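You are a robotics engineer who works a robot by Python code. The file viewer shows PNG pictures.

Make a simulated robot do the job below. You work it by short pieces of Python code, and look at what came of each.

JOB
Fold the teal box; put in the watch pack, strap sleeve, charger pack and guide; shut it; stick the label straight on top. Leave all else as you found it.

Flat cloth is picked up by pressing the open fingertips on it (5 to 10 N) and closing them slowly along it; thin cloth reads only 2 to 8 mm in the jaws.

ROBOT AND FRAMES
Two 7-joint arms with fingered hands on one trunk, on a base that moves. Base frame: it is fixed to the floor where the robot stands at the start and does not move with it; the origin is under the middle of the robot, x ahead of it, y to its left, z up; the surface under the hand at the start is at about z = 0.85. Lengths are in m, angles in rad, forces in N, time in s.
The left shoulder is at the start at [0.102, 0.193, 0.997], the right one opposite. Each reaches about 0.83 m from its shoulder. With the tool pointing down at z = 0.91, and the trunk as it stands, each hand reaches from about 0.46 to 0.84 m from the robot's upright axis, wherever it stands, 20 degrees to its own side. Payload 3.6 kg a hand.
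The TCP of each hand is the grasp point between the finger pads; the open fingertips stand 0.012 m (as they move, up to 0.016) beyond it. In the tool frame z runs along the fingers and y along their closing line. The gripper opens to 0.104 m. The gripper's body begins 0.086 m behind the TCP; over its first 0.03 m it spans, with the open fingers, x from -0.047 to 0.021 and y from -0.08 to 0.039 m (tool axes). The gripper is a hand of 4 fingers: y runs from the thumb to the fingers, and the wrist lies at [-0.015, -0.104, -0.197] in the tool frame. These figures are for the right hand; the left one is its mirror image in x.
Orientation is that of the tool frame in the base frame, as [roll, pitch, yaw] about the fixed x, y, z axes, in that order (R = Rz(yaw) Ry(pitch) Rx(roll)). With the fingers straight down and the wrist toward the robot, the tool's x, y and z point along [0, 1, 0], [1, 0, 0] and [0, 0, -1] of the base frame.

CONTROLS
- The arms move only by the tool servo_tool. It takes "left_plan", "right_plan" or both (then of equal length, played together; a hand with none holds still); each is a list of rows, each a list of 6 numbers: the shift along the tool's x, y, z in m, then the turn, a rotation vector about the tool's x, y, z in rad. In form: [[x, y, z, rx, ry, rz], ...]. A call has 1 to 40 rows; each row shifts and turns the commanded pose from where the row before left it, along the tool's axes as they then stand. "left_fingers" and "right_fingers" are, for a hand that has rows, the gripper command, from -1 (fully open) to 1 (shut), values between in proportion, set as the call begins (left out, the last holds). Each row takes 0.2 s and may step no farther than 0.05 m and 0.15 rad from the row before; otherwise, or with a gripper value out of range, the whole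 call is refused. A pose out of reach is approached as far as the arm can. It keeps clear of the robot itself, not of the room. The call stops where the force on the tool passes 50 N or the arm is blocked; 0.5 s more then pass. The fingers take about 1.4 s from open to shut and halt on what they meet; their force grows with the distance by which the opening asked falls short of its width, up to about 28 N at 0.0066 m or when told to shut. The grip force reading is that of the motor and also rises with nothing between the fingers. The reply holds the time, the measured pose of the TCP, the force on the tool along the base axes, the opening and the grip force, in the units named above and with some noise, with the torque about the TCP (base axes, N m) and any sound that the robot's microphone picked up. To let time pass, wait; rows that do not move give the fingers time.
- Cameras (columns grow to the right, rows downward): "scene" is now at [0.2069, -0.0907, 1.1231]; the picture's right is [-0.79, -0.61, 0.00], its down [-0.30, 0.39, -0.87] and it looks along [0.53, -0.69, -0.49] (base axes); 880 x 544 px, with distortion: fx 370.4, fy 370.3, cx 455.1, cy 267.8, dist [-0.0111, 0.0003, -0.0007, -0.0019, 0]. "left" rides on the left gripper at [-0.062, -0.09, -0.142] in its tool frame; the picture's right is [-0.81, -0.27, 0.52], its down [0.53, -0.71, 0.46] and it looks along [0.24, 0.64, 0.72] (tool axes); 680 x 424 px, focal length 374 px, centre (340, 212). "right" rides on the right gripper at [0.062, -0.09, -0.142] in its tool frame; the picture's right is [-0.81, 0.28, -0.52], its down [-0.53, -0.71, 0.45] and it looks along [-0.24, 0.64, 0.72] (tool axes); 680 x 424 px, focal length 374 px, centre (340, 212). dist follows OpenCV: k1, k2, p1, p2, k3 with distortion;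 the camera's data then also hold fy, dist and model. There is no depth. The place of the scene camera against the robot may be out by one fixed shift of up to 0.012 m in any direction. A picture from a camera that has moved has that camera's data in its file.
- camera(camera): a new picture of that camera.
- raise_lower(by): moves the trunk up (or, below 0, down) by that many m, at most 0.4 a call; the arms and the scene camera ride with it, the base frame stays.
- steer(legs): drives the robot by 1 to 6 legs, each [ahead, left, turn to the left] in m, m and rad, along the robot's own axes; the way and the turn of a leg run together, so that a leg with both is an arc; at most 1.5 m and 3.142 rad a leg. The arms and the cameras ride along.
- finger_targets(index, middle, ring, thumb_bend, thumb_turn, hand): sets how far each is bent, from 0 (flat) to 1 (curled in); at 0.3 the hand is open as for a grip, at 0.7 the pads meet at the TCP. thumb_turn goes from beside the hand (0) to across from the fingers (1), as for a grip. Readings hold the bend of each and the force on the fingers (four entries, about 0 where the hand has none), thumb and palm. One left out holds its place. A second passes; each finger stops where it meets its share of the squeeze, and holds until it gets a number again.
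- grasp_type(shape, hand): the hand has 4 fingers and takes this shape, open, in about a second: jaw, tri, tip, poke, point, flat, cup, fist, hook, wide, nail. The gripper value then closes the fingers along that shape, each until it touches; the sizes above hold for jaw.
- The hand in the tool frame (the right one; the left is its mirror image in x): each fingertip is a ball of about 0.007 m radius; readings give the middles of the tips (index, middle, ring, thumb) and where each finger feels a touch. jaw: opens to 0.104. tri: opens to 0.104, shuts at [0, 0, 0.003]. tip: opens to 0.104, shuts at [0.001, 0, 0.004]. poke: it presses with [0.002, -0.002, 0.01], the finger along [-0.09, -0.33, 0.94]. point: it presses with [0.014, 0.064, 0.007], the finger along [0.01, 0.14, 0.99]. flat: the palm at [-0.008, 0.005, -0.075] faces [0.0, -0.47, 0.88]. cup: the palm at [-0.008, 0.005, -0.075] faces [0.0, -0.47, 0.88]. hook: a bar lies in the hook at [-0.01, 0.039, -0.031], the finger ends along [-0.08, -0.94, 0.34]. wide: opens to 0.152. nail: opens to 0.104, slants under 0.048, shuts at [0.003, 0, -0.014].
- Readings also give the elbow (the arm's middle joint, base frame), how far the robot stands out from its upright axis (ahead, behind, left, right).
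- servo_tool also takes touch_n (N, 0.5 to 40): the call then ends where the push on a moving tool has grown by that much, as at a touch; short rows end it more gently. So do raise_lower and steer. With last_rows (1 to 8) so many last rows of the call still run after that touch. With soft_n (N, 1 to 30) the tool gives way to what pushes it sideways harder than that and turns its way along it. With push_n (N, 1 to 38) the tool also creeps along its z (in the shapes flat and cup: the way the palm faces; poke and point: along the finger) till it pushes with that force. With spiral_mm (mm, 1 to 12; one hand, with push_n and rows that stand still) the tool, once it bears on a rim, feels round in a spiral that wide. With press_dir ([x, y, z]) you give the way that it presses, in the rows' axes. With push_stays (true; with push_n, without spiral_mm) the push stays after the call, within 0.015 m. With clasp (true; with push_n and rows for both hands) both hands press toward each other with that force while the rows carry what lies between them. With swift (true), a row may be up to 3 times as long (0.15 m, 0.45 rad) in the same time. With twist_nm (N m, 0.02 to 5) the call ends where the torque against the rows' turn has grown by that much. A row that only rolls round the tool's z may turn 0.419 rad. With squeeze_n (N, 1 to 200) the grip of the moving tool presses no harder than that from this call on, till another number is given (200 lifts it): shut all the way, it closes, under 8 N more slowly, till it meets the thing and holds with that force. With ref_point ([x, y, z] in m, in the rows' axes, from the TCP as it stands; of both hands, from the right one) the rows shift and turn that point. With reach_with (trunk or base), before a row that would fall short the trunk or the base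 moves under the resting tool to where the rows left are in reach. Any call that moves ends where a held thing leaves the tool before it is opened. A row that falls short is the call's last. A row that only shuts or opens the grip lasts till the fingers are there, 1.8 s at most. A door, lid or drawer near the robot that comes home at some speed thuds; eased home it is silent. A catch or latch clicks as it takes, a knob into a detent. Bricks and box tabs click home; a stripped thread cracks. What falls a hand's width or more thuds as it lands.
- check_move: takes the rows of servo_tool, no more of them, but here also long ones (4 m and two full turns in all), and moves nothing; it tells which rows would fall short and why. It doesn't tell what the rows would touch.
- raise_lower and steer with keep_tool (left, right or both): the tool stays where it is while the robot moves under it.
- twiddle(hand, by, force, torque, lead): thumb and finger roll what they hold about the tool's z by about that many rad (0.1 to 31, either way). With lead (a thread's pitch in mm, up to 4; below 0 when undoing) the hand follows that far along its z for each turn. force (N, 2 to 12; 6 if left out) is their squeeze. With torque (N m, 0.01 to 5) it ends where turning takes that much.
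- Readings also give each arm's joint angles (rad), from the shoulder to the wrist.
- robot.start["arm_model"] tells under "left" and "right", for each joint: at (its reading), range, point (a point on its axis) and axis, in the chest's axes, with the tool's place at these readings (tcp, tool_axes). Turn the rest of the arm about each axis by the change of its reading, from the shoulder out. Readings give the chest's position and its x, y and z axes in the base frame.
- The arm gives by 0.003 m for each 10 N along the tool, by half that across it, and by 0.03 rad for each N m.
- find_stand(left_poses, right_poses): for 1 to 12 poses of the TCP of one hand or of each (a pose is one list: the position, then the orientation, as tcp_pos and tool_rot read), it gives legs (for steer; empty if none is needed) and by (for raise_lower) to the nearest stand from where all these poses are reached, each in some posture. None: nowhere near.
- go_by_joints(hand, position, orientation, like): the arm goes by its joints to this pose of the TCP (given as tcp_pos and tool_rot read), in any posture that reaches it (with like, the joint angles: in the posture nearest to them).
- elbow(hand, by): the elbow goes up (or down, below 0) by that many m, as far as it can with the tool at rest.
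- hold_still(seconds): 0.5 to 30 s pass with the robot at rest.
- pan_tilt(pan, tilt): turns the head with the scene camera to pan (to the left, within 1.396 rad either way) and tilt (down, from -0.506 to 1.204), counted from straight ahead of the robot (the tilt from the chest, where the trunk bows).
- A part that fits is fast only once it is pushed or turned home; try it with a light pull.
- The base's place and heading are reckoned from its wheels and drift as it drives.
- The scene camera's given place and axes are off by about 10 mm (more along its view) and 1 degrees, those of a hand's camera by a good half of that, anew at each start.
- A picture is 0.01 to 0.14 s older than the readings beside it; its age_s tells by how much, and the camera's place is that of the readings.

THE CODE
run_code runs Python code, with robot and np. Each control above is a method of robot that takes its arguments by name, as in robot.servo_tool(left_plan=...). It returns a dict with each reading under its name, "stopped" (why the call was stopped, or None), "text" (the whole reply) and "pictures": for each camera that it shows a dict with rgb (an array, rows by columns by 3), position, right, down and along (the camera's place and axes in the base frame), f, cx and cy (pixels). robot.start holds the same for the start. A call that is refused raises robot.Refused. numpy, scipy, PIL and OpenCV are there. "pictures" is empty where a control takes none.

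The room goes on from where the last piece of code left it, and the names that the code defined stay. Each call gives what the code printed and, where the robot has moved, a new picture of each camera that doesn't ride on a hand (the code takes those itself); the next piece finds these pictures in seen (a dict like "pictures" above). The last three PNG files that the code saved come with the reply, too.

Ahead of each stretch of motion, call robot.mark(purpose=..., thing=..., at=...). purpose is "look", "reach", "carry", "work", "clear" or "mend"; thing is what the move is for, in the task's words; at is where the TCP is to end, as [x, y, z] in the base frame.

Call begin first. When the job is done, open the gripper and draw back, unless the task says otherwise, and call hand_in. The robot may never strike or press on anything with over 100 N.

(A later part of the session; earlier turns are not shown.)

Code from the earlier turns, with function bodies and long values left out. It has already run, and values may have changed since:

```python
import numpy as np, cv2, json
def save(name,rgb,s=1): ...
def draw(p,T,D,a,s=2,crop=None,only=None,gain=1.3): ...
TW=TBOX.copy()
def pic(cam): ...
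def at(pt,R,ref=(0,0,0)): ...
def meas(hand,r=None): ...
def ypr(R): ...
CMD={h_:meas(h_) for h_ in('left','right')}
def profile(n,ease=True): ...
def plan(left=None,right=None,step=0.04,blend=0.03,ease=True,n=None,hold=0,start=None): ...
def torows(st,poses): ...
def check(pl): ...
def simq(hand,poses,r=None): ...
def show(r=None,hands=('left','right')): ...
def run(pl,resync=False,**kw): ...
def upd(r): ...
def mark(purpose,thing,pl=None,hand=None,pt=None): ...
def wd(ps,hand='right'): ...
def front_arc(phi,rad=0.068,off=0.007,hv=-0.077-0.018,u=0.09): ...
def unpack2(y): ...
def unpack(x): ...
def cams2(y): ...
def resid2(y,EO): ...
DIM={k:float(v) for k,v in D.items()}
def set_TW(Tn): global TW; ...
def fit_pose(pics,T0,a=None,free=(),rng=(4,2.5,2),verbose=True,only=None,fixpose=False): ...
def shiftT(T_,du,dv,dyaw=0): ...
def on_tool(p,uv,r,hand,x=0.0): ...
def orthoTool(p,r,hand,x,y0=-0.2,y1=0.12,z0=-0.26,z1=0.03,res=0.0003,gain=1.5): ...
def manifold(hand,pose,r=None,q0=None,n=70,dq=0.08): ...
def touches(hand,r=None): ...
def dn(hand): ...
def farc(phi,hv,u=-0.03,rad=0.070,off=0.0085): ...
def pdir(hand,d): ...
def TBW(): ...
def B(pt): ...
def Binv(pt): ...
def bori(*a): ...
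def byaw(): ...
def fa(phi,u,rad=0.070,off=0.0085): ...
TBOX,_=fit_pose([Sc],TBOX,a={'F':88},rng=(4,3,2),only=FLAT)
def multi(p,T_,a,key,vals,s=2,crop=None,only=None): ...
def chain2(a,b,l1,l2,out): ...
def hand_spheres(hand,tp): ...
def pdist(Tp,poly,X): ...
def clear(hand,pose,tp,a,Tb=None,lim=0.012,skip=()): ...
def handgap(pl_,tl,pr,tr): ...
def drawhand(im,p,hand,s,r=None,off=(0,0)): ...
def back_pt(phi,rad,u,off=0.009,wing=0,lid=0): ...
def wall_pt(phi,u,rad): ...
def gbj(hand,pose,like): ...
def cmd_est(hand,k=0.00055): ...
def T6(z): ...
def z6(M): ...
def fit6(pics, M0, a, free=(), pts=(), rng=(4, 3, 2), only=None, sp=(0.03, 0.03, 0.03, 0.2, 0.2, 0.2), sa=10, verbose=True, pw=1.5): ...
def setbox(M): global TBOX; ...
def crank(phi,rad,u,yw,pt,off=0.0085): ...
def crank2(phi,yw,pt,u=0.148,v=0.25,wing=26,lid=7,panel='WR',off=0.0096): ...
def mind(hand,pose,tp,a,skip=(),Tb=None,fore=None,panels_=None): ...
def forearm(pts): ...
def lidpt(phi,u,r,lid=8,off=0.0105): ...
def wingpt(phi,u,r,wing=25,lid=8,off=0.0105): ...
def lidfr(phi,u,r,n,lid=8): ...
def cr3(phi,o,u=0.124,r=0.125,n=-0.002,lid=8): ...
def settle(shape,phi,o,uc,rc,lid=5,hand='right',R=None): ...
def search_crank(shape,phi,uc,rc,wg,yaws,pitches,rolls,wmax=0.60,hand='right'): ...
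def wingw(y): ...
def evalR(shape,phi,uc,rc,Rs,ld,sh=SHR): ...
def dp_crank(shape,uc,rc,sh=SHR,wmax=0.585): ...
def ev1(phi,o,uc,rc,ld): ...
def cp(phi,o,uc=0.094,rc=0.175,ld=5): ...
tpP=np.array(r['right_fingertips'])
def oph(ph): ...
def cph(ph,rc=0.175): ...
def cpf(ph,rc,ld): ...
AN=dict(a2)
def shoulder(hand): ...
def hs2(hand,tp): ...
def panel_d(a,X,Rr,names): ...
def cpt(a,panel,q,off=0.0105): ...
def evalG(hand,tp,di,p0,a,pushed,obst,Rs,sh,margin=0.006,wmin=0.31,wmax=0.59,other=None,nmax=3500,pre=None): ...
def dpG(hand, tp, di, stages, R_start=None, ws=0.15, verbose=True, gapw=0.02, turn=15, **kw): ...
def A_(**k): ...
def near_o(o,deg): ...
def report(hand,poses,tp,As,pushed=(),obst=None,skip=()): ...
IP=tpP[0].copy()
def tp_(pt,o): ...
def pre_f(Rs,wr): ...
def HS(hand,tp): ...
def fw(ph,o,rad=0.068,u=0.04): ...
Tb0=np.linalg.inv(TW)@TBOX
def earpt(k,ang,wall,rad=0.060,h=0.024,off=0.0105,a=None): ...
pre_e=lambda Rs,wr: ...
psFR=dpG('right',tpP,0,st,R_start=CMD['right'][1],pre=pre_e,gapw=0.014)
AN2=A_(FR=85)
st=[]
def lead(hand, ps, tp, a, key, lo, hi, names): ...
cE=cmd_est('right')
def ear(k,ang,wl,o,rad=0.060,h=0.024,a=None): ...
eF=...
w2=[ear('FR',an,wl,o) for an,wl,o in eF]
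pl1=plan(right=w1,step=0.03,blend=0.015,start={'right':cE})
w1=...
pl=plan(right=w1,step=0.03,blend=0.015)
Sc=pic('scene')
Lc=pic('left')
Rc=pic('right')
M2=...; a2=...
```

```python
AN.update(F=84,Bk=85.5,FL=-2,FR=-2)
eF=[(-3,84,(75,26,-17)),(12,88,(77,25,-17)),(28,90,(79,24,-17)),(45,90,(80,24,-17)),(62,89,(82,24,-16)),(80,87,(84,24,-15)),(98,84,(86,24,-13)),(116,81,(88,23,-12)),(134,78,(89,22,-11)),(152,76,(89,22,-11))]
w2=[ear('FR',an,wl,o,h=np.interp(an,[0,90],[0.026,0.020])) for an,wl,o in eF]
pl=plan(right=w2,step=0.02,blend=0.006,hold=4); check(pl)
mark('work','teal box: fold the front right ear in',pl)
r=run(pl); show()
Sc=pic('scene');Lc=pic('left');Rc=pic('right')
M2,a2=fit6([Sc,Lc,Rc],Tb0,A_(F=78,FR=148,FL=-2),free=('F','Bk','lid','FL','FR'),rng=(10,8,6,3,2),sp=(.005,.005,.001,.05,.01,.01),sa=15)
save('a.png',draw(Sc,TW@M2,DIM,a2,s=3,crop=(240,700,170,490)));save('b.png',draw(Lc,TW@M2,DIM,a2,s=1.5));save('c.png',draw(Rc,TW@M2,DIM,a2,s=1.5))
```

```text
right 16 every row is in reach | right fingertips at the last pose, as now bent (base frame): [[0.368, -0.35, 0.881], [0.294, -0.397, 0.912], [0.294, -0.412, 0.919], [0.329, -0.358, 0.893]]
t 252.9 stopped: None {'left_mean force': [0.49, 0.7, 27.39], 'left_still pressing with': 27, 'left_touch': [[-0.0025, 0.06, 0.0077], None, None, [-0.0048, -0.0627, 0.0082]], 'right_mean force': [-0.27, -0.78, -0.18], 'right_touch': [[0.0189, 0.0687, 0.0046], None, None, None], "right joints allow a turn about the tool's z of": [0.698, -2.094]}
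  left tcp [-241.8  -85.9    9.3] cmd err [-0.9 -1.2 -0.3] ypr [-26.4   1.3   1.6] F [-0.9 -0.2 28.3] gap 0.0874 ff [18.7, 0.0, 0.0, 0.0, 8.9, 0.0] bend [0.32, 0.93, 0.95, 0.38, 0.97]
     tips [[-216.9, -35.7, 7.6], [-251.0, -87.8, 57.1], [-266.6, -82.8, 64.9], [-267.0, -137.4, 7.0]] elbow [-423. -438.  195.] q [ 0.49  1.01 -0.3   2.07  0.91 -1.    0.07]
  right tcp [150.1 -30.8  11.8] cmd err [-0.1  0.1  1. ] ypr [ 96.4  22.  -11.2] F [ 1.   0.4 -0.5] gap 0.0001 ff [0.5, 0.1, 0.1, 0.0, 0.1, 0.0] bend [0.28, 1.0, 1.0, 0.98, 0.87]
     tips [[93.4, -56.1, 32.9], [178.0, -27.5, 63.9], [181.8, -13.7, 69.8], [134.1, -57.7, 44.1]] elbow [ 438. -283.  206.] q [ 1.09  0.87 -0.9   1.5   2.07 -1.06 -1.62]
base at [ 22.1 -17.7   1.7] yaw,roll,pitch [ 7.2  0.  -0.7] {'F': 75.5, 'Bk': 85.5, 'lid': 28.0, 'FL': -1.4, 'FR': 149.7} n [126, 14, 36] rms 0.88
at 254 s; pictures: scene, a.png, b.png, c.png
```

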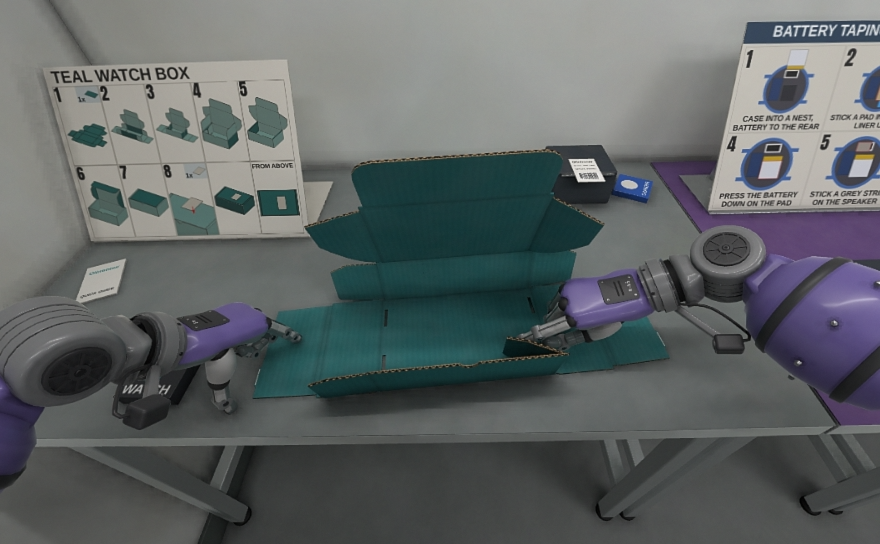

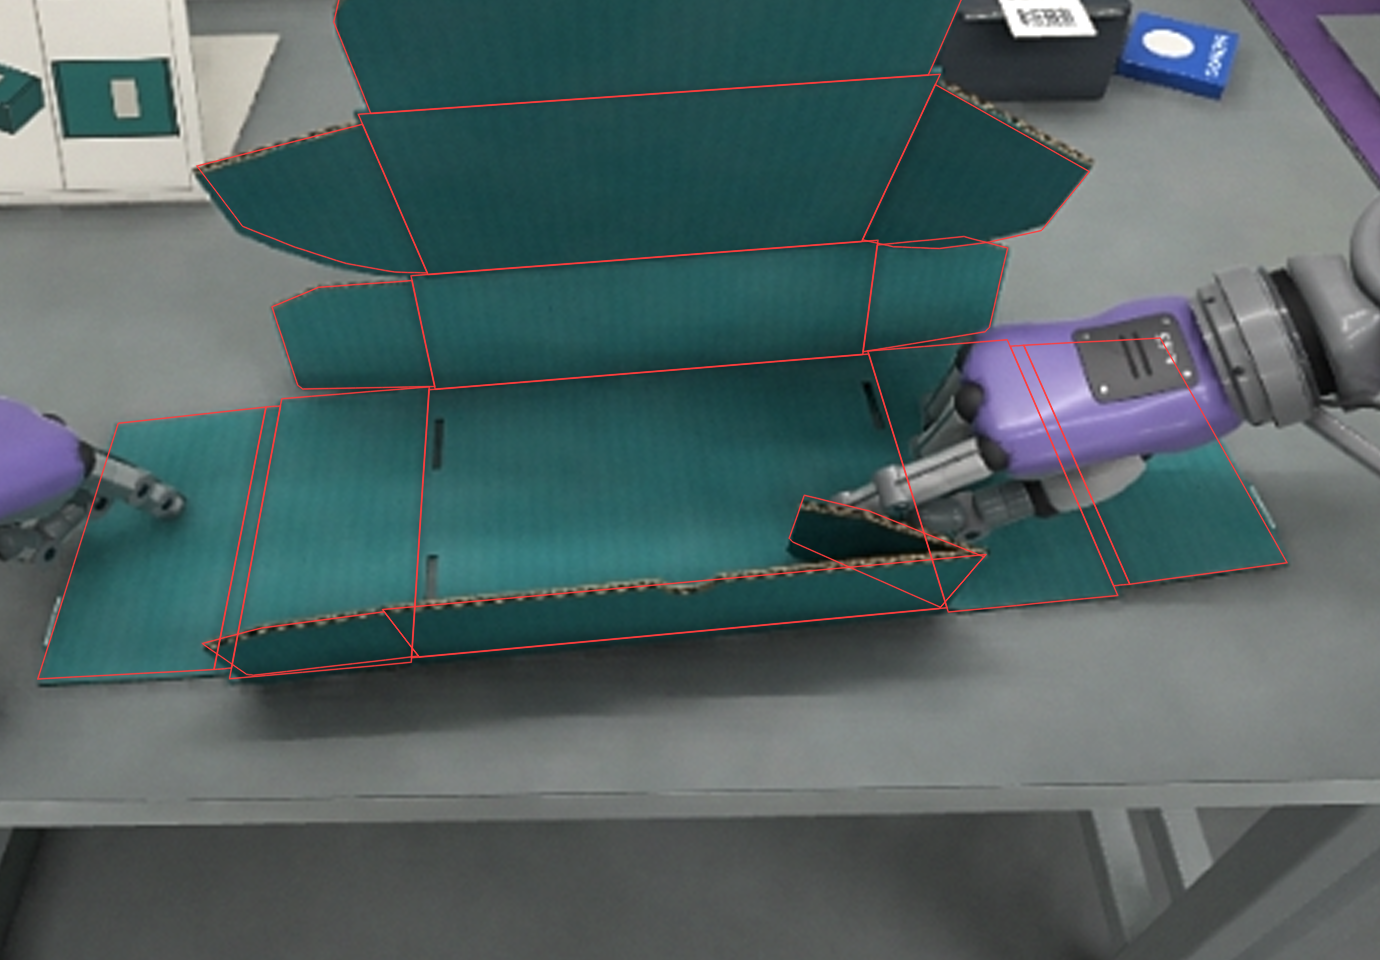

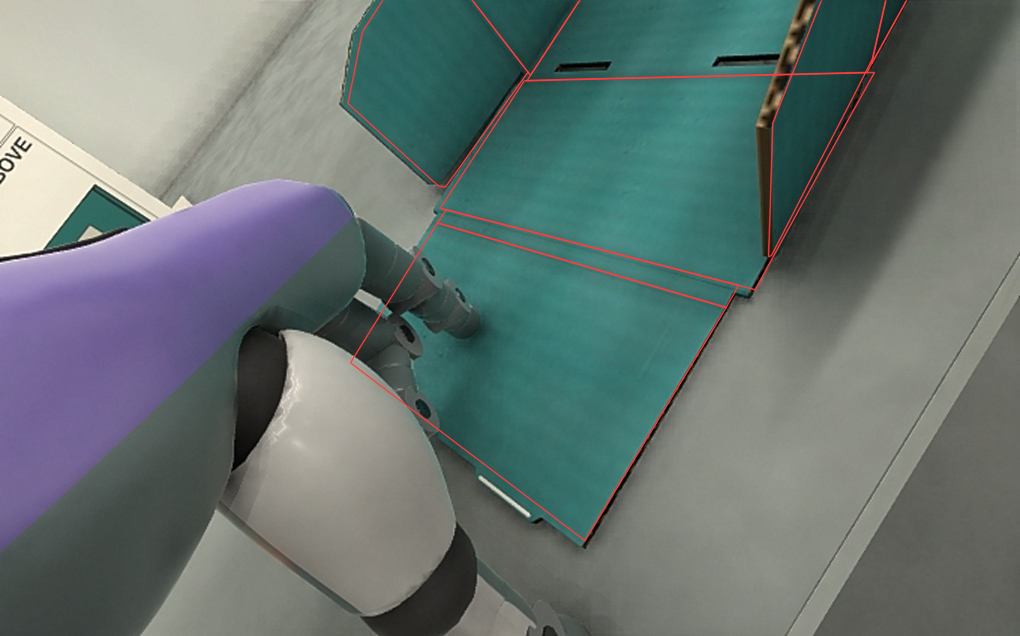

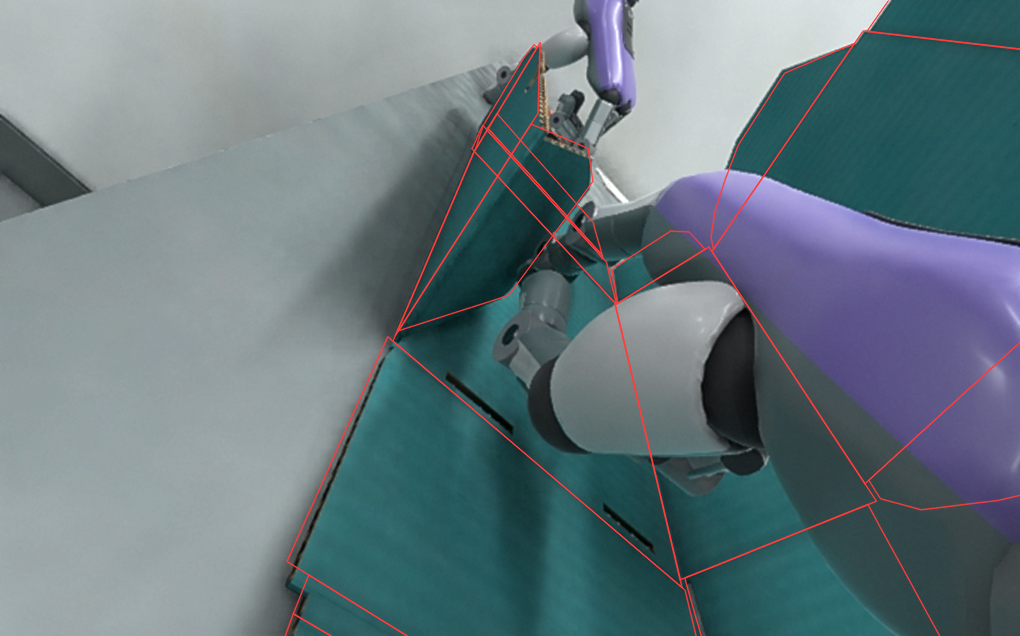

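```python
AN.update(FR=86,BR=-6)
w3=[ear('FR',128,79,(88,22,-11),h=0.020),ear('FR',100,83,(85,22,-8),h=0.020),tp_([0.15,-0.012,0.030],(78,21,0)),tp_([0.205,0.045,0.030],(66,18,14)),tp_([0.208,0.095,0.030],(58,16,22)),ear('BR',-28,85,(55,15,24),rad=0.060,h=0.026)]
pl3=plan(right=w3,step=0.03,blend=0.012)
report('right',pl3['right'],tpP,[A_()]*40,pushed=('BR',),obst=('F','lid','WR','Bk','SR','R2R'))
eB=[(-12,85,(55,15,24)),(5,88,(54,14,25)),(22,90,(53,13,26)),(40,90,(53,13,27)),(58,90,(55,14,27)),(76,88,(58,16,26)),(94,85,(62,18,25)),(112,82,(68,21,24)),(131,79,(72,25,22)),(150,76,(74,28,20))]
w4=[ear('BR',an,wl,o,h=np.interp(an,[0,90],[0.026,0.020])) for an,wl,o in eB]
for ps,(an,wl,o) in zip(w4,eB): print(an,lead('right',ps,tpP,A_(Bk=wl),'BR',an,an+30,('BR',)),end='; ')
print()
report('right',pl3['right'][::2]+w4,tpP,[A_()]*len(pl3['right'][::2])+[A_(Bk=wl,BR=an) for an,wl,o in eB],pushed=('BR',),obst=('F','FR','lid','WR','Bk','SR'))
pl=plan(right=w3+w4,step=0.03,blend=0.008); check(pl)
```

```text
[ 73. -39.  32.] [ 96.1  22.  -11. ] (np.float64(24.4), 'index_tip:table') (np.float64(23.8), 'thumb:SR') [ 1.1  0.9 -0.9  1.5  2.1 -1.1 -1.6] 0.0 [0.486]
   [ 89. -27.  33.] [ 95.2  22.  -10.7] (np.float64(25.1), 'index_tip:table') (np.float64(24.1), 'palm:WR') [ 1.1  0.9 -0.9  1.4  2.1 -1.1 -1.7] 0.0 [0.499]
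   [115. -18.  30.] [92.3 22.  -7.8] (np.float64(22.9), 'index_tip:table') (np.float64(20.1), 'index_tip:SR') [ 1.1  0.9 -0.9  1.3  2.1 -1.2 -1.7] 0.0 [0.512]
   [131. -15.  30.] [89.1 21.6 -4.2] (np.float64(22.8), 'index_tip:table') (np.float64(19.8), 'index_tip:SR') [ 1.1  0.9 -0.9  1.3  2.1 -1.2 -1.6] 0.0 [0.517]
   [147. -12.  30.] [86.  21.1 -0.6] (np.float64(22.6), 'index_tip:table') (np.float64(19.6), 'index_tip:SR') [ 1.1  0.9 -0.9  1.2  2.2 -1.2 -1.6] 0.0 [0.521]
   [162.   0.  30.] [82.9 20.6  3.1] (np.float64(22.9), 'index_tip:table') (np.float64(19.9), 'index_tip:SR') [ 1.2  0.9 -0.9  1.2  2.2 -1.2 -1.5] 0.0 [0.535]
   [176.  15.  31.] [79.9 19.9  6.8] (np.float64(23.0), 'index_tip:table') (np.float64(20.0), 'index_tip:SR') [ 1.2  0.8 -0.9  1.   2.2 -1.3 -1.5] 0.0 [0.55]
   [190.  30.  30.] [76.7 19.1 10.4] (np.float64(22.9), 'index_tip:table') (np.float64(19.9), 'index_tip:SR') [ 1.3  0.8 -0.9  0.9  2.1 -1.3 -1.4] 0.0 [0.565]
   [204.  45.  30.] [73.5 18.  14. ] (np.float64(22.6), 'index_tip:table') (np.float64(19.6), 'index_tip:R2R') [ 1.3  0.7 -0.9  0.7  2.1 -1.4 -1.4] 0.0 [0.58]
   [206.  67.  30.] [70.1 17.3 17.5] (np.float64(19.7), 'index_tip:BR') (np.float64(19.7), 'index_tip:R2R') [ 1.4  0.6 -1.   0.5  2.1 -1.4 -1.4] 0.0 [0.594]
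   [208.  89.  30.] [66.6 16.3 21. ] (np.float64(13.2), 'index_tip:BR') (np.float64(22.6), 'index_tip:table') [ 1.6  0.5 -1.   0.1  2.1 -1.5 -1.5] 0.006 [0.609]
   [188. 104.  28.] [64.2 15.6 22.9] (np.float64(7.8), 'index_tip:BR') (np.float64(20.6), 'index_tip:table') [ 1.6  0.4 -0.9  0.1  2.  -1.5 -1.4] 0.007 [0.61]
   [171. 112.  26.] [63.  15.2 23.7] (np.float64(9.5), 'thumb_tip:BR') (np.float64(18.9), 'index_tip:table') [ 1.6  0.4 -0.9  0.1  2.  -1.5 -1.4] 0.004 [0.608]
   [163. 116.  26.] [62.5 15.  24. ] (np.float64(4.0), 'thumb_tip:BR') (np.float64(18.1), 'index_tip:table') [ 1.6  0.4 -0.9  0.1  2.  -1.4 -1.4] 0.003 [0.607]
-12 -9.0; 5 5.0; 22 22.0; 40 40.0; 58 58.0; 76 76.0; 94 94.0; 112 112.0; 131 131.0; 150 150.0; 
   [ 73. -39.  32.] [ 96.1  22.  -11. ] (np.float64(24.4), 'index_tip:table') (np.float64(-7.9), 'thumb_tip:FR') [ 1.1  0.9 -0.9  1.5  2.1 -1.1 -1.6] 0.0 [0.486]
   [115. -18.  30.] [92.3 22.  -7.8] (np.float64(22.9), 'index_tip:table') (np.float64(-8.0), 'index_tip:FR') [ 1.1  0.9 -0.9  1.3  2.1 -1.2 -1.7] 0.0 [0.512]
   [147. -12.  30.] [86.  21.1 -0.6] (np.float64(22.6), 'index_tip:table') (np.float64(17.1), 'index_tip:FR') [ 1.1  0.9 -0.9  1.2  2.2 -1.2 -1.6] 0.0 [0.521]
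   [176.  15.  31.] [79.9 19.9  6.8] (np.float64(23.0), 'index_tip:table') (np.float64(20.0), 'index_tip:SR') [ 1.2  0.8 -0.9  1.   2.2 -1.3 -1.5] 0.0 [0.55]
   [204.  45.  30.] [73.5 18.  14. ] (np.float64(22.6), 'index_tip:table') (np.float64(20.8), 'index_tip:SR') [ 1.3  0.7 -0.9  0.7  2.1 -1.4 -1.4] 0.0 [0.58]
   [208.  89.  30.] [66.6 16.3 21. ] (np.float64(13.2), 'index_tip:BR') (np.float64(22.6), 'index_tip:table') [ 1.5  0.5 -0.9  0.3  2.1 -1.5 -1.4] 0.006 [0.609]
   [171. 112.  26.] [63.  15.2 23.7] (np.float64(9.5), 'thumb_tip:BR') (np.float64(18.9), 'index_tip:table') [ 1.5  0.5 -0.9  0.3  2.1 -1.4 -1.3] 0.004 [0.608]
   [172. 101.  27.] [62.5 15.  24. ] (np.float64(-3.7), 'index_tip:BR') (np.float64(19.4), 'index_tip:table') [ 1.5  0.5 -0.9  0.5  2.1 -1.4 -1.2] 0.0 [0.598]
   [176.  83.  28.] [61.5 14.  25. ] (np.float64(0.0), 'index_tip:BR') (np.float64(18.3), 'index_tip:SR') [ 1.4  0.7 -0.9  0.7  2.1 -1.3 -1.1] 0.0 [0.583]
   [175.  64.  28.] [60.5 13.  26. ] (np.float64(0.0), 'index_tip:BR') (np.float64(17.0), 'index_tip:SR') [ 1.3  0.7 -0.9  0.9  2.1 -1.3 -1. ] 0.0 [0.567]
   [168.  46.  26.] [60.5 13.  27. ] (np.float64(-0.0), 'index_tip:BR') (np.float64(15.8), 'index_tip:SR') [ 1.2  0.8 -0.9  1.   2.1 -1.2 -1. ] 0.0 [0.552]
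   [156.  31.  25.] [62.5 14.  27. ] (np.float64(-0.0), 'index_tip:BR') (np.float64(14.6), 'index_tip:SR') [ 1.2  0.8 -0.9  1.1  2.1 -1.2 -1. ] 0.0 [0.542]
   [140.  21.  26.] [65.5 16.  26. ] (np.float64(-0.0), 'index_tip:BR') (np.float64(15.4), 'index_tip:SR') [ 1.2  0.8 -0.9  1.2  2.1 -1.2 -1. ] 0.0 [0.534]
   [121.  18.  28.] [69.5 18.  25. ] (np.float64(-0.0), 'index_tip:BR') (np.float64(16.6), 'index_tip:FR') [ 1.2  0.8 -0.9  1.2  2.1 -1.2 -1. ] 0.0 [0.534]
   [102.  20.  31.] [75.5 21.  24. ] (np.float64(0.0), 'index_tip:BR') (np.float64(14.9), 'thumb_tip:FR') [ 1.2  0.7 -0.9  1.1  2.1 -1.3 -1.1] 0.0 [0.547]
   [84. 29. 33.] [79.5 25.  22. ] (np.float64(0.0), 'index_tip:BR') (np.float64(12.0), 'thumb_tip:FR') [ 1.2  0.6 -0.9  1.   2.2 -1.3 -1.2] 0.0 [0.559]
   [68. 43. 32.] [81.5 28.  20. ] (np.float64(-0.0), 'index_tip:BR') (np.float64(7.2), 'middle:WR') [ 1.3  0.6 -0.9  0.8  2.2 -1.3 -1.3] 0.0 [0.571]
right 21 right hand would fall short: row 11 (row 11: the arm is stretched; short by 0.012 m and 0.052 rad; another posture of the arm reaches the last pose; with reach_with the robot looks for a place from which the rows are in reach) | right fingertips at the last pose, as now bent (base frame): [[0.399, -0.433, 0.881], [0.315, -0.469, 0.891], [0.311, -0.485, 0.889], [0.359, -0.436, 0.892]]
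at 256 s; pictures: scene
```

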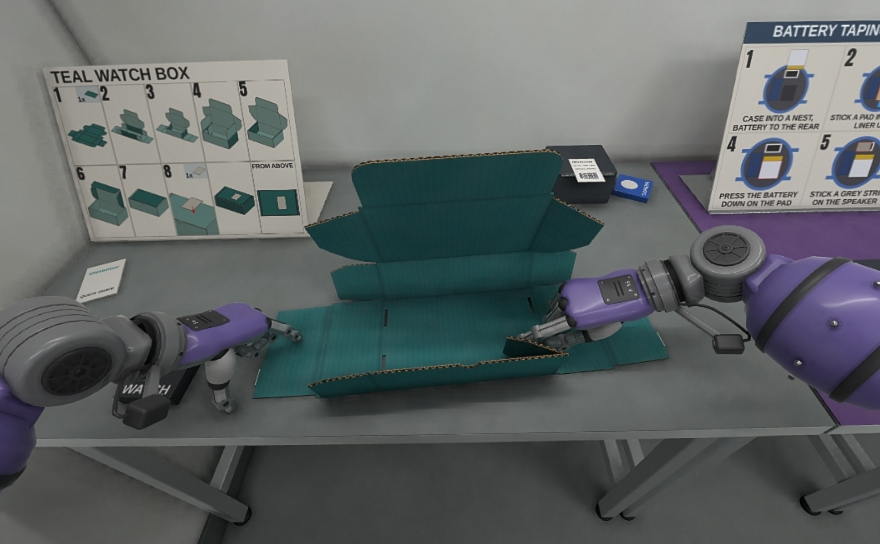

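```python
w3=[ear('FR',128,79,(88,22,-11),h=0.020),ear('FR',100,83,(83,22,-7),h=0.020),tp_([0.15,-0.012,0.030],(72,20,2)),tp_([0.203,0.045,0.030],(52,14,17)),tp_([0.203,0.092,0.030],(43,10,24)),ear('BR',-22,85,(42,9,26),rad=0.061,h=0.026)]
eB=[(-10,85,(42,9,26)),(5,88,(44,10,26)),(22,90,(47,11,27)),(40,90,(50,12,27)),(58,90,(53,14,27)),(76,88,(57,16,26)),(94,85,(62,18,25)),(112,82,(67,21,24)),(131,78,(71,25,22)),(151,75,(73,29,20))]
w4=[ear('BR',an,wl,o,h=np.interp(an,[0,90],[0.026,0.020])) for an,wl,o in eB]
pl3=plan(right=w3,step=0.03,blend=0.012); check(pl3)
report('right',pl3['right'][7:],tpP,[A_()]*40,pushed=('BR',),obst=('F','lid','WR','Bk','SR','R2R'))
for ps,(an,wl,o) in zip(w4,eB): print(an,lead('right',ps,tpP,A_(Bk=wl),'BR',an,an+30,('BR',)),mind('right',ps,tpP,A_(Bk=wl,BR=an+12),skip=('index_tip',),panels_=('BR','FR','WR')),end='; ')
pl=plan(right=w3+w4,step=0.03,blend=0.008); check(pl)
```

```text
right 16 every row is in reach | right fingertips at the last pose, as now bent (base frame): [[0.333, -0.533, 0.877], [0.245, -0.535, 0.907], [0.234, -0.548, 0.906], [0.299, -0.522, 0.898]]
   [168.   8.  31.] [72.7 18.5  7.5] (np.float64(23.3), 'index_tip:table') (np.float64(20.3), 'index_tip:SR') [ 1.1  1.  -0.9  1.3  2.1 -1.1 -1.3] 0.0 [0.515]
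   [178.  19.  31.] [68.9 17.4 10.4] (np.float64(23.4), 'index_tip:table') (np.float64(20.4), 'index_tip:SR') [ 1.2  0.9 -0.9  1.2  2.1 -1.1 -1.2] 0.0 [0.522]
   [188.  30.  31.] [65.  16.1 13.3] (np.float64(23.2), 'index_tip:table') (np.float64(20.2), 'index_tip:SR') [ 1.2  0.9 -0.9  1.2  2.1 -1.1 -1.2] 0.0 [0.528]
   [199.  41.  30.] [60.9 14.6 16. ] (np.float64(22.7), 'index_tip:table') (np.float64(19.9), 'index_tip:SR') [ 1.2  0.9 -0.9  1.2  2.1 -1.1 -1.1] 0.0 [0.534]
   [203.  58.  30.] [57. 13. 19.] (np.float64(22.6), 'index_tip:table') (np.float64(19.6), 'index_tip:R2R') [ 1.3  0.9 -0.9  1.1  2.1 -1.1 -1. ] 0.0 [0.544]
   [203.  79.  30.] [53.1 11.3 22.1] (np.float64(9.9), 'index_tip:BR') (np.float64(20.2), 'index_tip:R2R') [ 1.3  0.8 -1.   1.   2.1 -1.1 -1. ] 0.0 [0.556]
   [192.  98.  29.] [50.2  9.7 24.6] (np.float64(2.9), 'index_tip:BR') (np.float64(21.3), 'index_tip:table') [ 1.4  0.8 -1.   0.9  2.1 -1.1 -0.9] 0.0 [0.565]
   [175. 107.  27.] [49.7  9.2 25.6] (np.float64(8.5), 'thumb_tip:BR') (np.float64(19.4), 'index_tip:table') [ 1.4  0.7 -1.   0.9  2.1 -1.1 -0.9] 0.0 [0.567]
   [168. 111.  26.] [49.5  9.  26. ] (np.float64(1.0), 'thumb_tip:BR') (np.float64(18.6), 'index_tip:table') [ 1.4  0.7 -1.   0.9  2.  -1.1 -0.8] 0.0 [0.568]
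-10 -6.0 (np.float64(5.2), 'thumb_tip:BR'); 5 5.0 (np.float64(11.7), 'thumb_tip:BR'); 22 22.0 (np.float64(20.8), 'thumb_tip:BR'); 40 40.0 (np.float64(25.6), 'ring:table'); 58 58.0 (np.float64(22.2), 'ring:table'); 76 76.0 (np.float64(21.6), 'ring:table'); 94 94.0 (np.float64(22.4), 'ring:table'); 112 112.0 (np.float64(14.3), 'thumb_tip:FR'); 131 131.0 (np.float64(11.5), 'thumb_tip:FR'); 151 151.0 (np.float64(9.0), 'middle:WR'); right 22 every row is in reach | right fingertips at the last pose, as now bent (base frame): [[0.401, -0.434, 0.882], [0.315, -0.468, 0.89], [0.31, -0.484, 0.888], [0.36, -0.436, 0.892]]
at 259 s; pictures: scene
```

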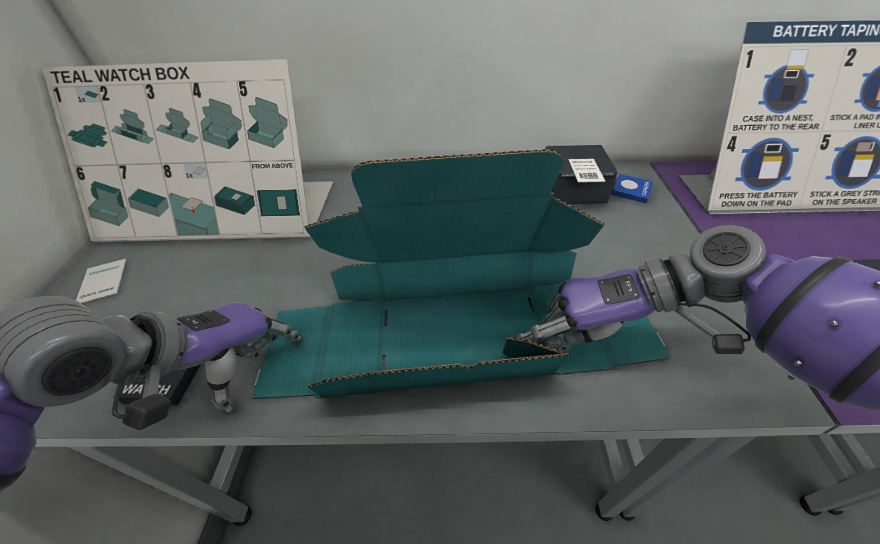

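```python
w3=[ear('FR',128,79,(88,22,-11),h=0.020),ear('FR',100,83,(83,22,-7),h=0.020),tp_([0.15,-0.012,0.030],(72,20,2)),tp_([0.206,0.048,0.030],(52,14,17)),tp_([0.206,0.104,0.030],(43,10,24)),ear('BR',-20,85,(42,9,26),rad=0.063,h=0.026)]
pl3=plan(right=w3,step=0.03,blend=0.012)
mark('reach','teal box: back right ear',pl3)
r=run(pl3); show(hands=('right',))
Sc=pic('scene');Lc=pic('left');Rc=pic('right')
M2,a2=fit6([Sc,Lc,Rc],Tb0,A_(F=84,FR=88,FL=-2),free=('F','Bk','lid','FR','BR'),rng=(10,8,6,3,2),sp=(.005,.005,.001,.05,.01,.01),sa=15)
save('a.png',draw(Sc,TW@M2,DIM,a2,s=3,crop=(240,700,170,490)));save('c.png',draw(Rc,TW@M2,DIM,a2,s=1.5))
```

```text
t 263.0 stopped: None {'left_still pressing with': 27, 'left_touch': [[-0.0028, 0.0611, 0.008], None, None, [-0.0055, -0.0628, 0.0085]], "right joints allow a turn about the tool's z of": [2.618, -0.175]}
  right tcp [228.9  77.4  11.1] cmd err [ 0.4 -0.9 -0.8] ypr [49.7  9.  25.6] F [-0.1  0.4  0.7] gap 0.0958 ff [0.1, 0.1, 0.0, 0.1, 0.0, 0.0] bend [0.29, 1.0, 1.0, 0.98, 0.87]
     tips [[176.2, 110.6, 26.2], [262.7, 92.8, 57.2], [275.5, 101.1, 55.0], [206.7, 92.5, 47.2]] elbow [ 400. -217.  234.] q [ 1.38  0.72 -1.02  0.87  2.06 -1.11 -0.86]
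base at [ 22.6 -17.7   2.5] yaw,roll,pitch [ 7.3 -0.  -0.8] {'F': 60.5, 'Bk': 86.4, 'lid': 27.2, 'FR': 88.0, 'BR': -4.9} n [141, 8, 41] rms 0.67
at 264 s; pictures: scene, a.png, c.png
```

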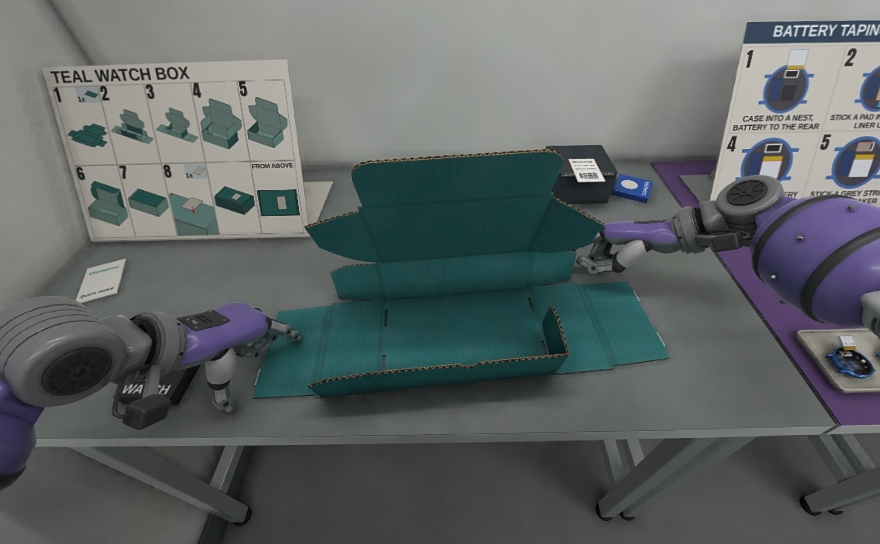

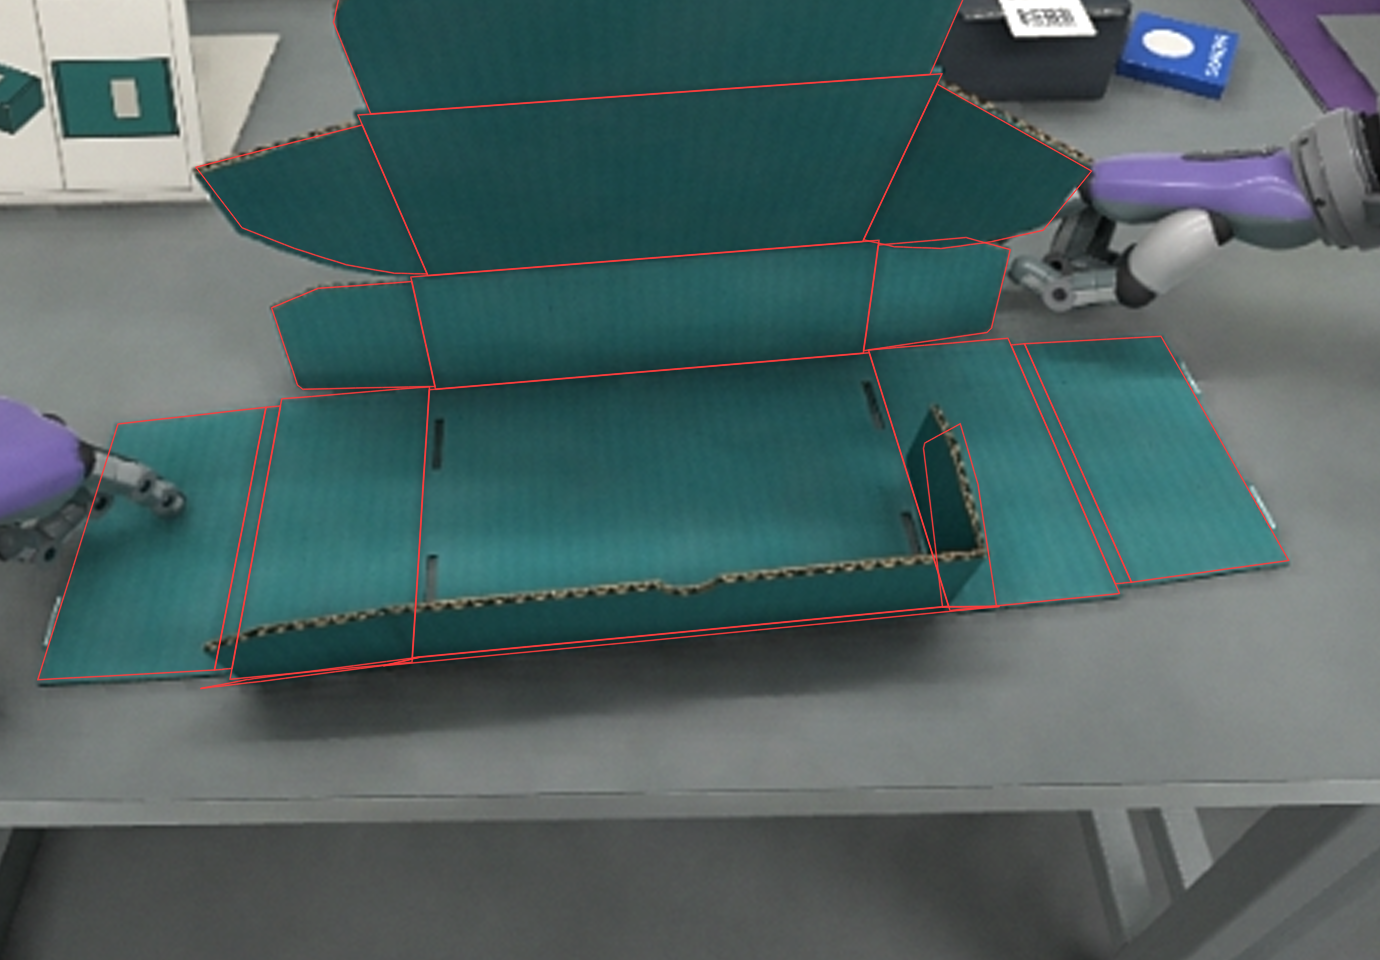

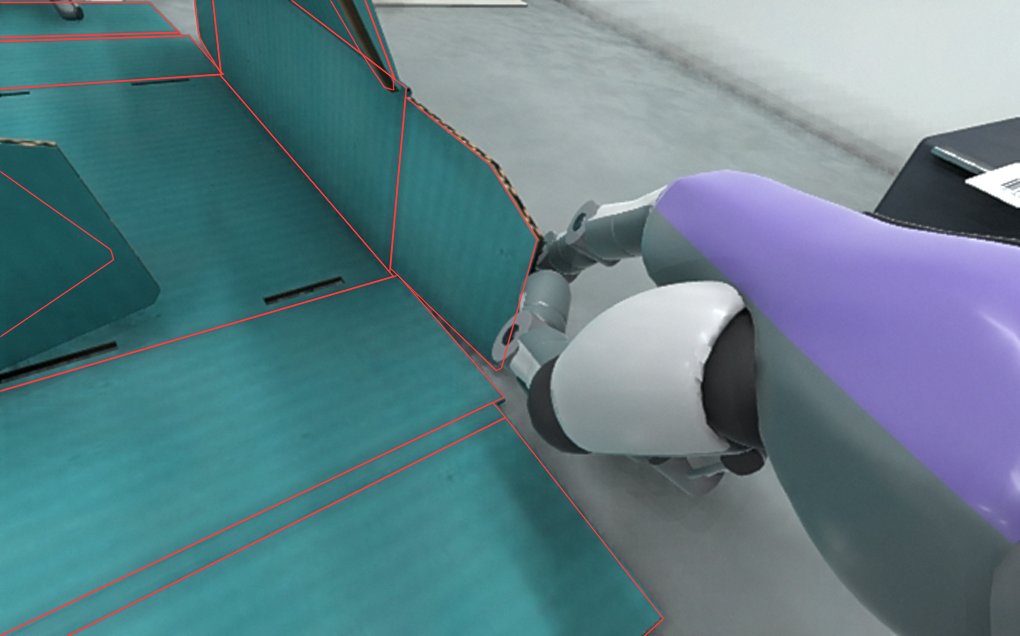

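```python
M2,a2=fit6([Sc,Lc,Rc],Tb0,A_(F=76,FR=93,FL=-2),free=('F','Bk','lid','FR','BR'),rng=(5,3,2),sp=(.002,.002,.001,.02,.005,.005),sa=8)
save('a.png',draw(Sc,TW@M2,DIM,a2,s=3,crop=(240,700,170,490)));save('c.png',draw(Rc,TW@M2,DIM,a2,s=1.5));save('b.png',draw(Lc,TW@M2,DIM,a2,s=1.5))
```

```text
base at [ 22.4 -17.8   2.3] yaw,roll,pitch [ 7.2 -0.  -0.5] {'F': 76.5, 'Bk': 86.1, 'lid': 27.3, 'FR': 93.0, 'BR': -5.0} n [133, 13, 41] rms 0.74
at 264 s; pictures: a.png, c.png, b.png
```

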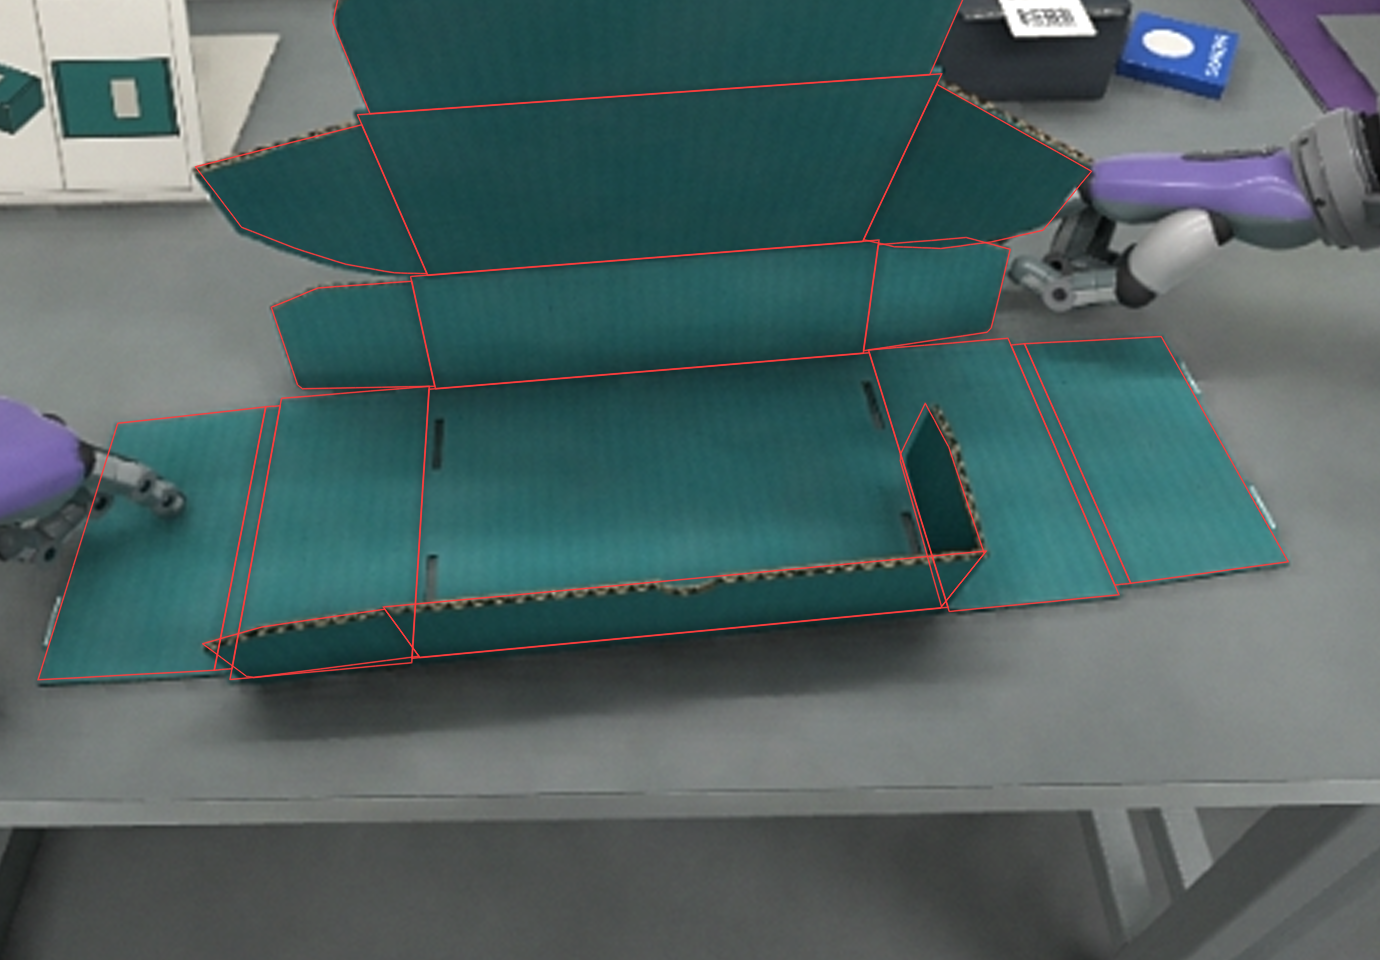

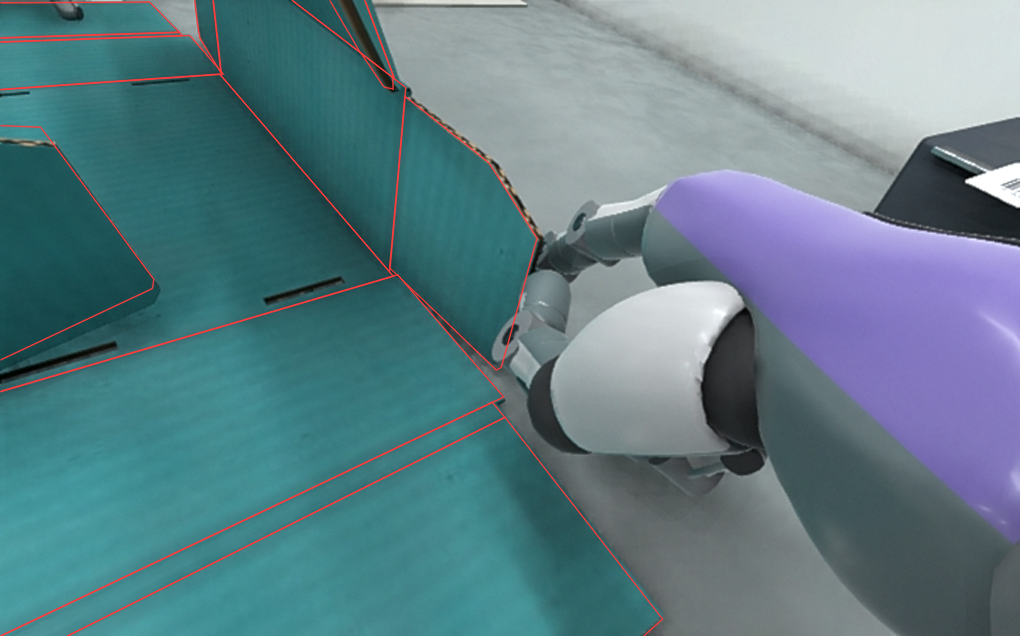

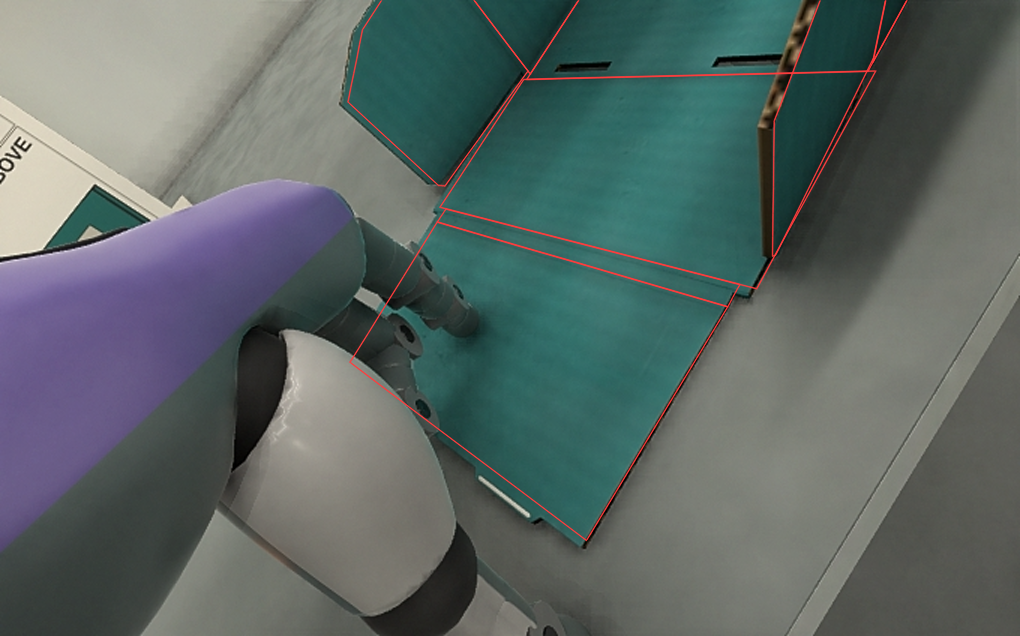

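```python
AN.update(F=77,FR=92,Bk=86,lid=27.5,BR=-5)
eB=[(-8,86,(42,9,26)),(5,87,(44,10,26)),(22,87,(47,11,27)),(40,87,(50,12,27)),(58,87,(53,14,27)),(76,87,(57,16,26)),(94,86,(62,18,25)),(112,83,(67,21,24)),(130,79,(71,25,22)),(148,76,(73,29,20))]
w4=[ear('BR',an,wl,o,rad=0.061,h=np.interp(an,[0,90],[0.026,0.018])) for an,wl,o in eB]
pl=plan(right=w4,step=0.02,blend=0.006,hold=4); check(pl)
mark('work','teal box: fold the back right ear in',pl)
r=run(pl); show()
Sc=pic('scene');Lc=pic('left');Rc=pic('right')
M2,a2=fit6([Sc,Lc,Rc],Tb0,A_(Bk=76,BR=146),free=('F','Bk','lid','FR','BR'),rng=(8,5,3,2),sp=(.002,.002,.001,.02,.005,.005),sa=8)
save('a.png',draw(Sc,TW@M2,DIM,a2,s=3,crop=(240,700,120,440)));save('c.png',draw(Rc,TW@M2,DIM,a2,s=1.5))
```

```text
right 17 every row is in reach | right fingertips at the last pose, as now bent (base frame): [[0.398, -0.43, 0.881], [0.312, -0.465, 0.888], [0.307, -0.481, 0.886], [0.357, -0.433, 0.89]]
t 270.3 stopped: None {'left_mean force': [0.62, 0.16, 27.48], 'left_still pressing with': 27, 'left_touch': [[-0.0031, 0.061, 0.0083], None, None, [-0.0055, -0.0629, 0.0078]], 'right_mean force': [-0.52, 0.15, 0.23], 'right_touch': [[0.0118, 0.0722, 0.0042], None, None, None], "right joints allow a turn about the tool's z of": [0.873, -0.349]}
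  left tcp [-241.7  -85.9    9.3] cmd err [-0.8 -1.2 -0.3] ypr [-26.5   1.2   1.6] F [-0.5 -0.3 27.8] gap 0.0871 ff [18.9, 0.0, 0.0, 0.1, 8.4, 0.0] bend [0.33, 0.93, 0.95, 0.38, 0.97]
     tips [[-216.8, -35.7, 7.5], [-250.8, -87.8, 57.1], [-266.4, -82.8, 64.9], [-265.6, -137.8, 7.0]] elbow [-423. -438.  195.] q [ 0.49  1.02 -0.3   2.07  0.91 -1.    0.08]
  right tcp [140.1  24.2  -0.4] cmd err [0.8 0.7 1.8] ypr [80.4 28.9 19.8] F [ 0.7 -1.2 -0.6] gap 0.0 ff [0.5, 0.0, 0.0, 0.1, 0.0, 0.0] bend [0.27, 1.0, 1.0, 0.98, 0.87]
     tips [[85.0, 31.4, 33.5], [177.9, 44.0, 40.7], [185.8, 57.0, 38.2], [125.2, 22.6, 42.0]] elbow [ 368. -225.  196.] q [ 1.24  0.6  -0.91  0.9   2.22 -1.27 -1.33]
base at [ 22.  -17.4   0.9] yaw,roll,pitch [7.2 0.1 0.4] {'F': 77.5, 'Bk': 79.0, 'lid': 26.7, 'FR': 92.1, 'BR': 145.3} n [116, 14, 60] rms 0.91
at 272 s; pictures: scene, a.png, c.png
```

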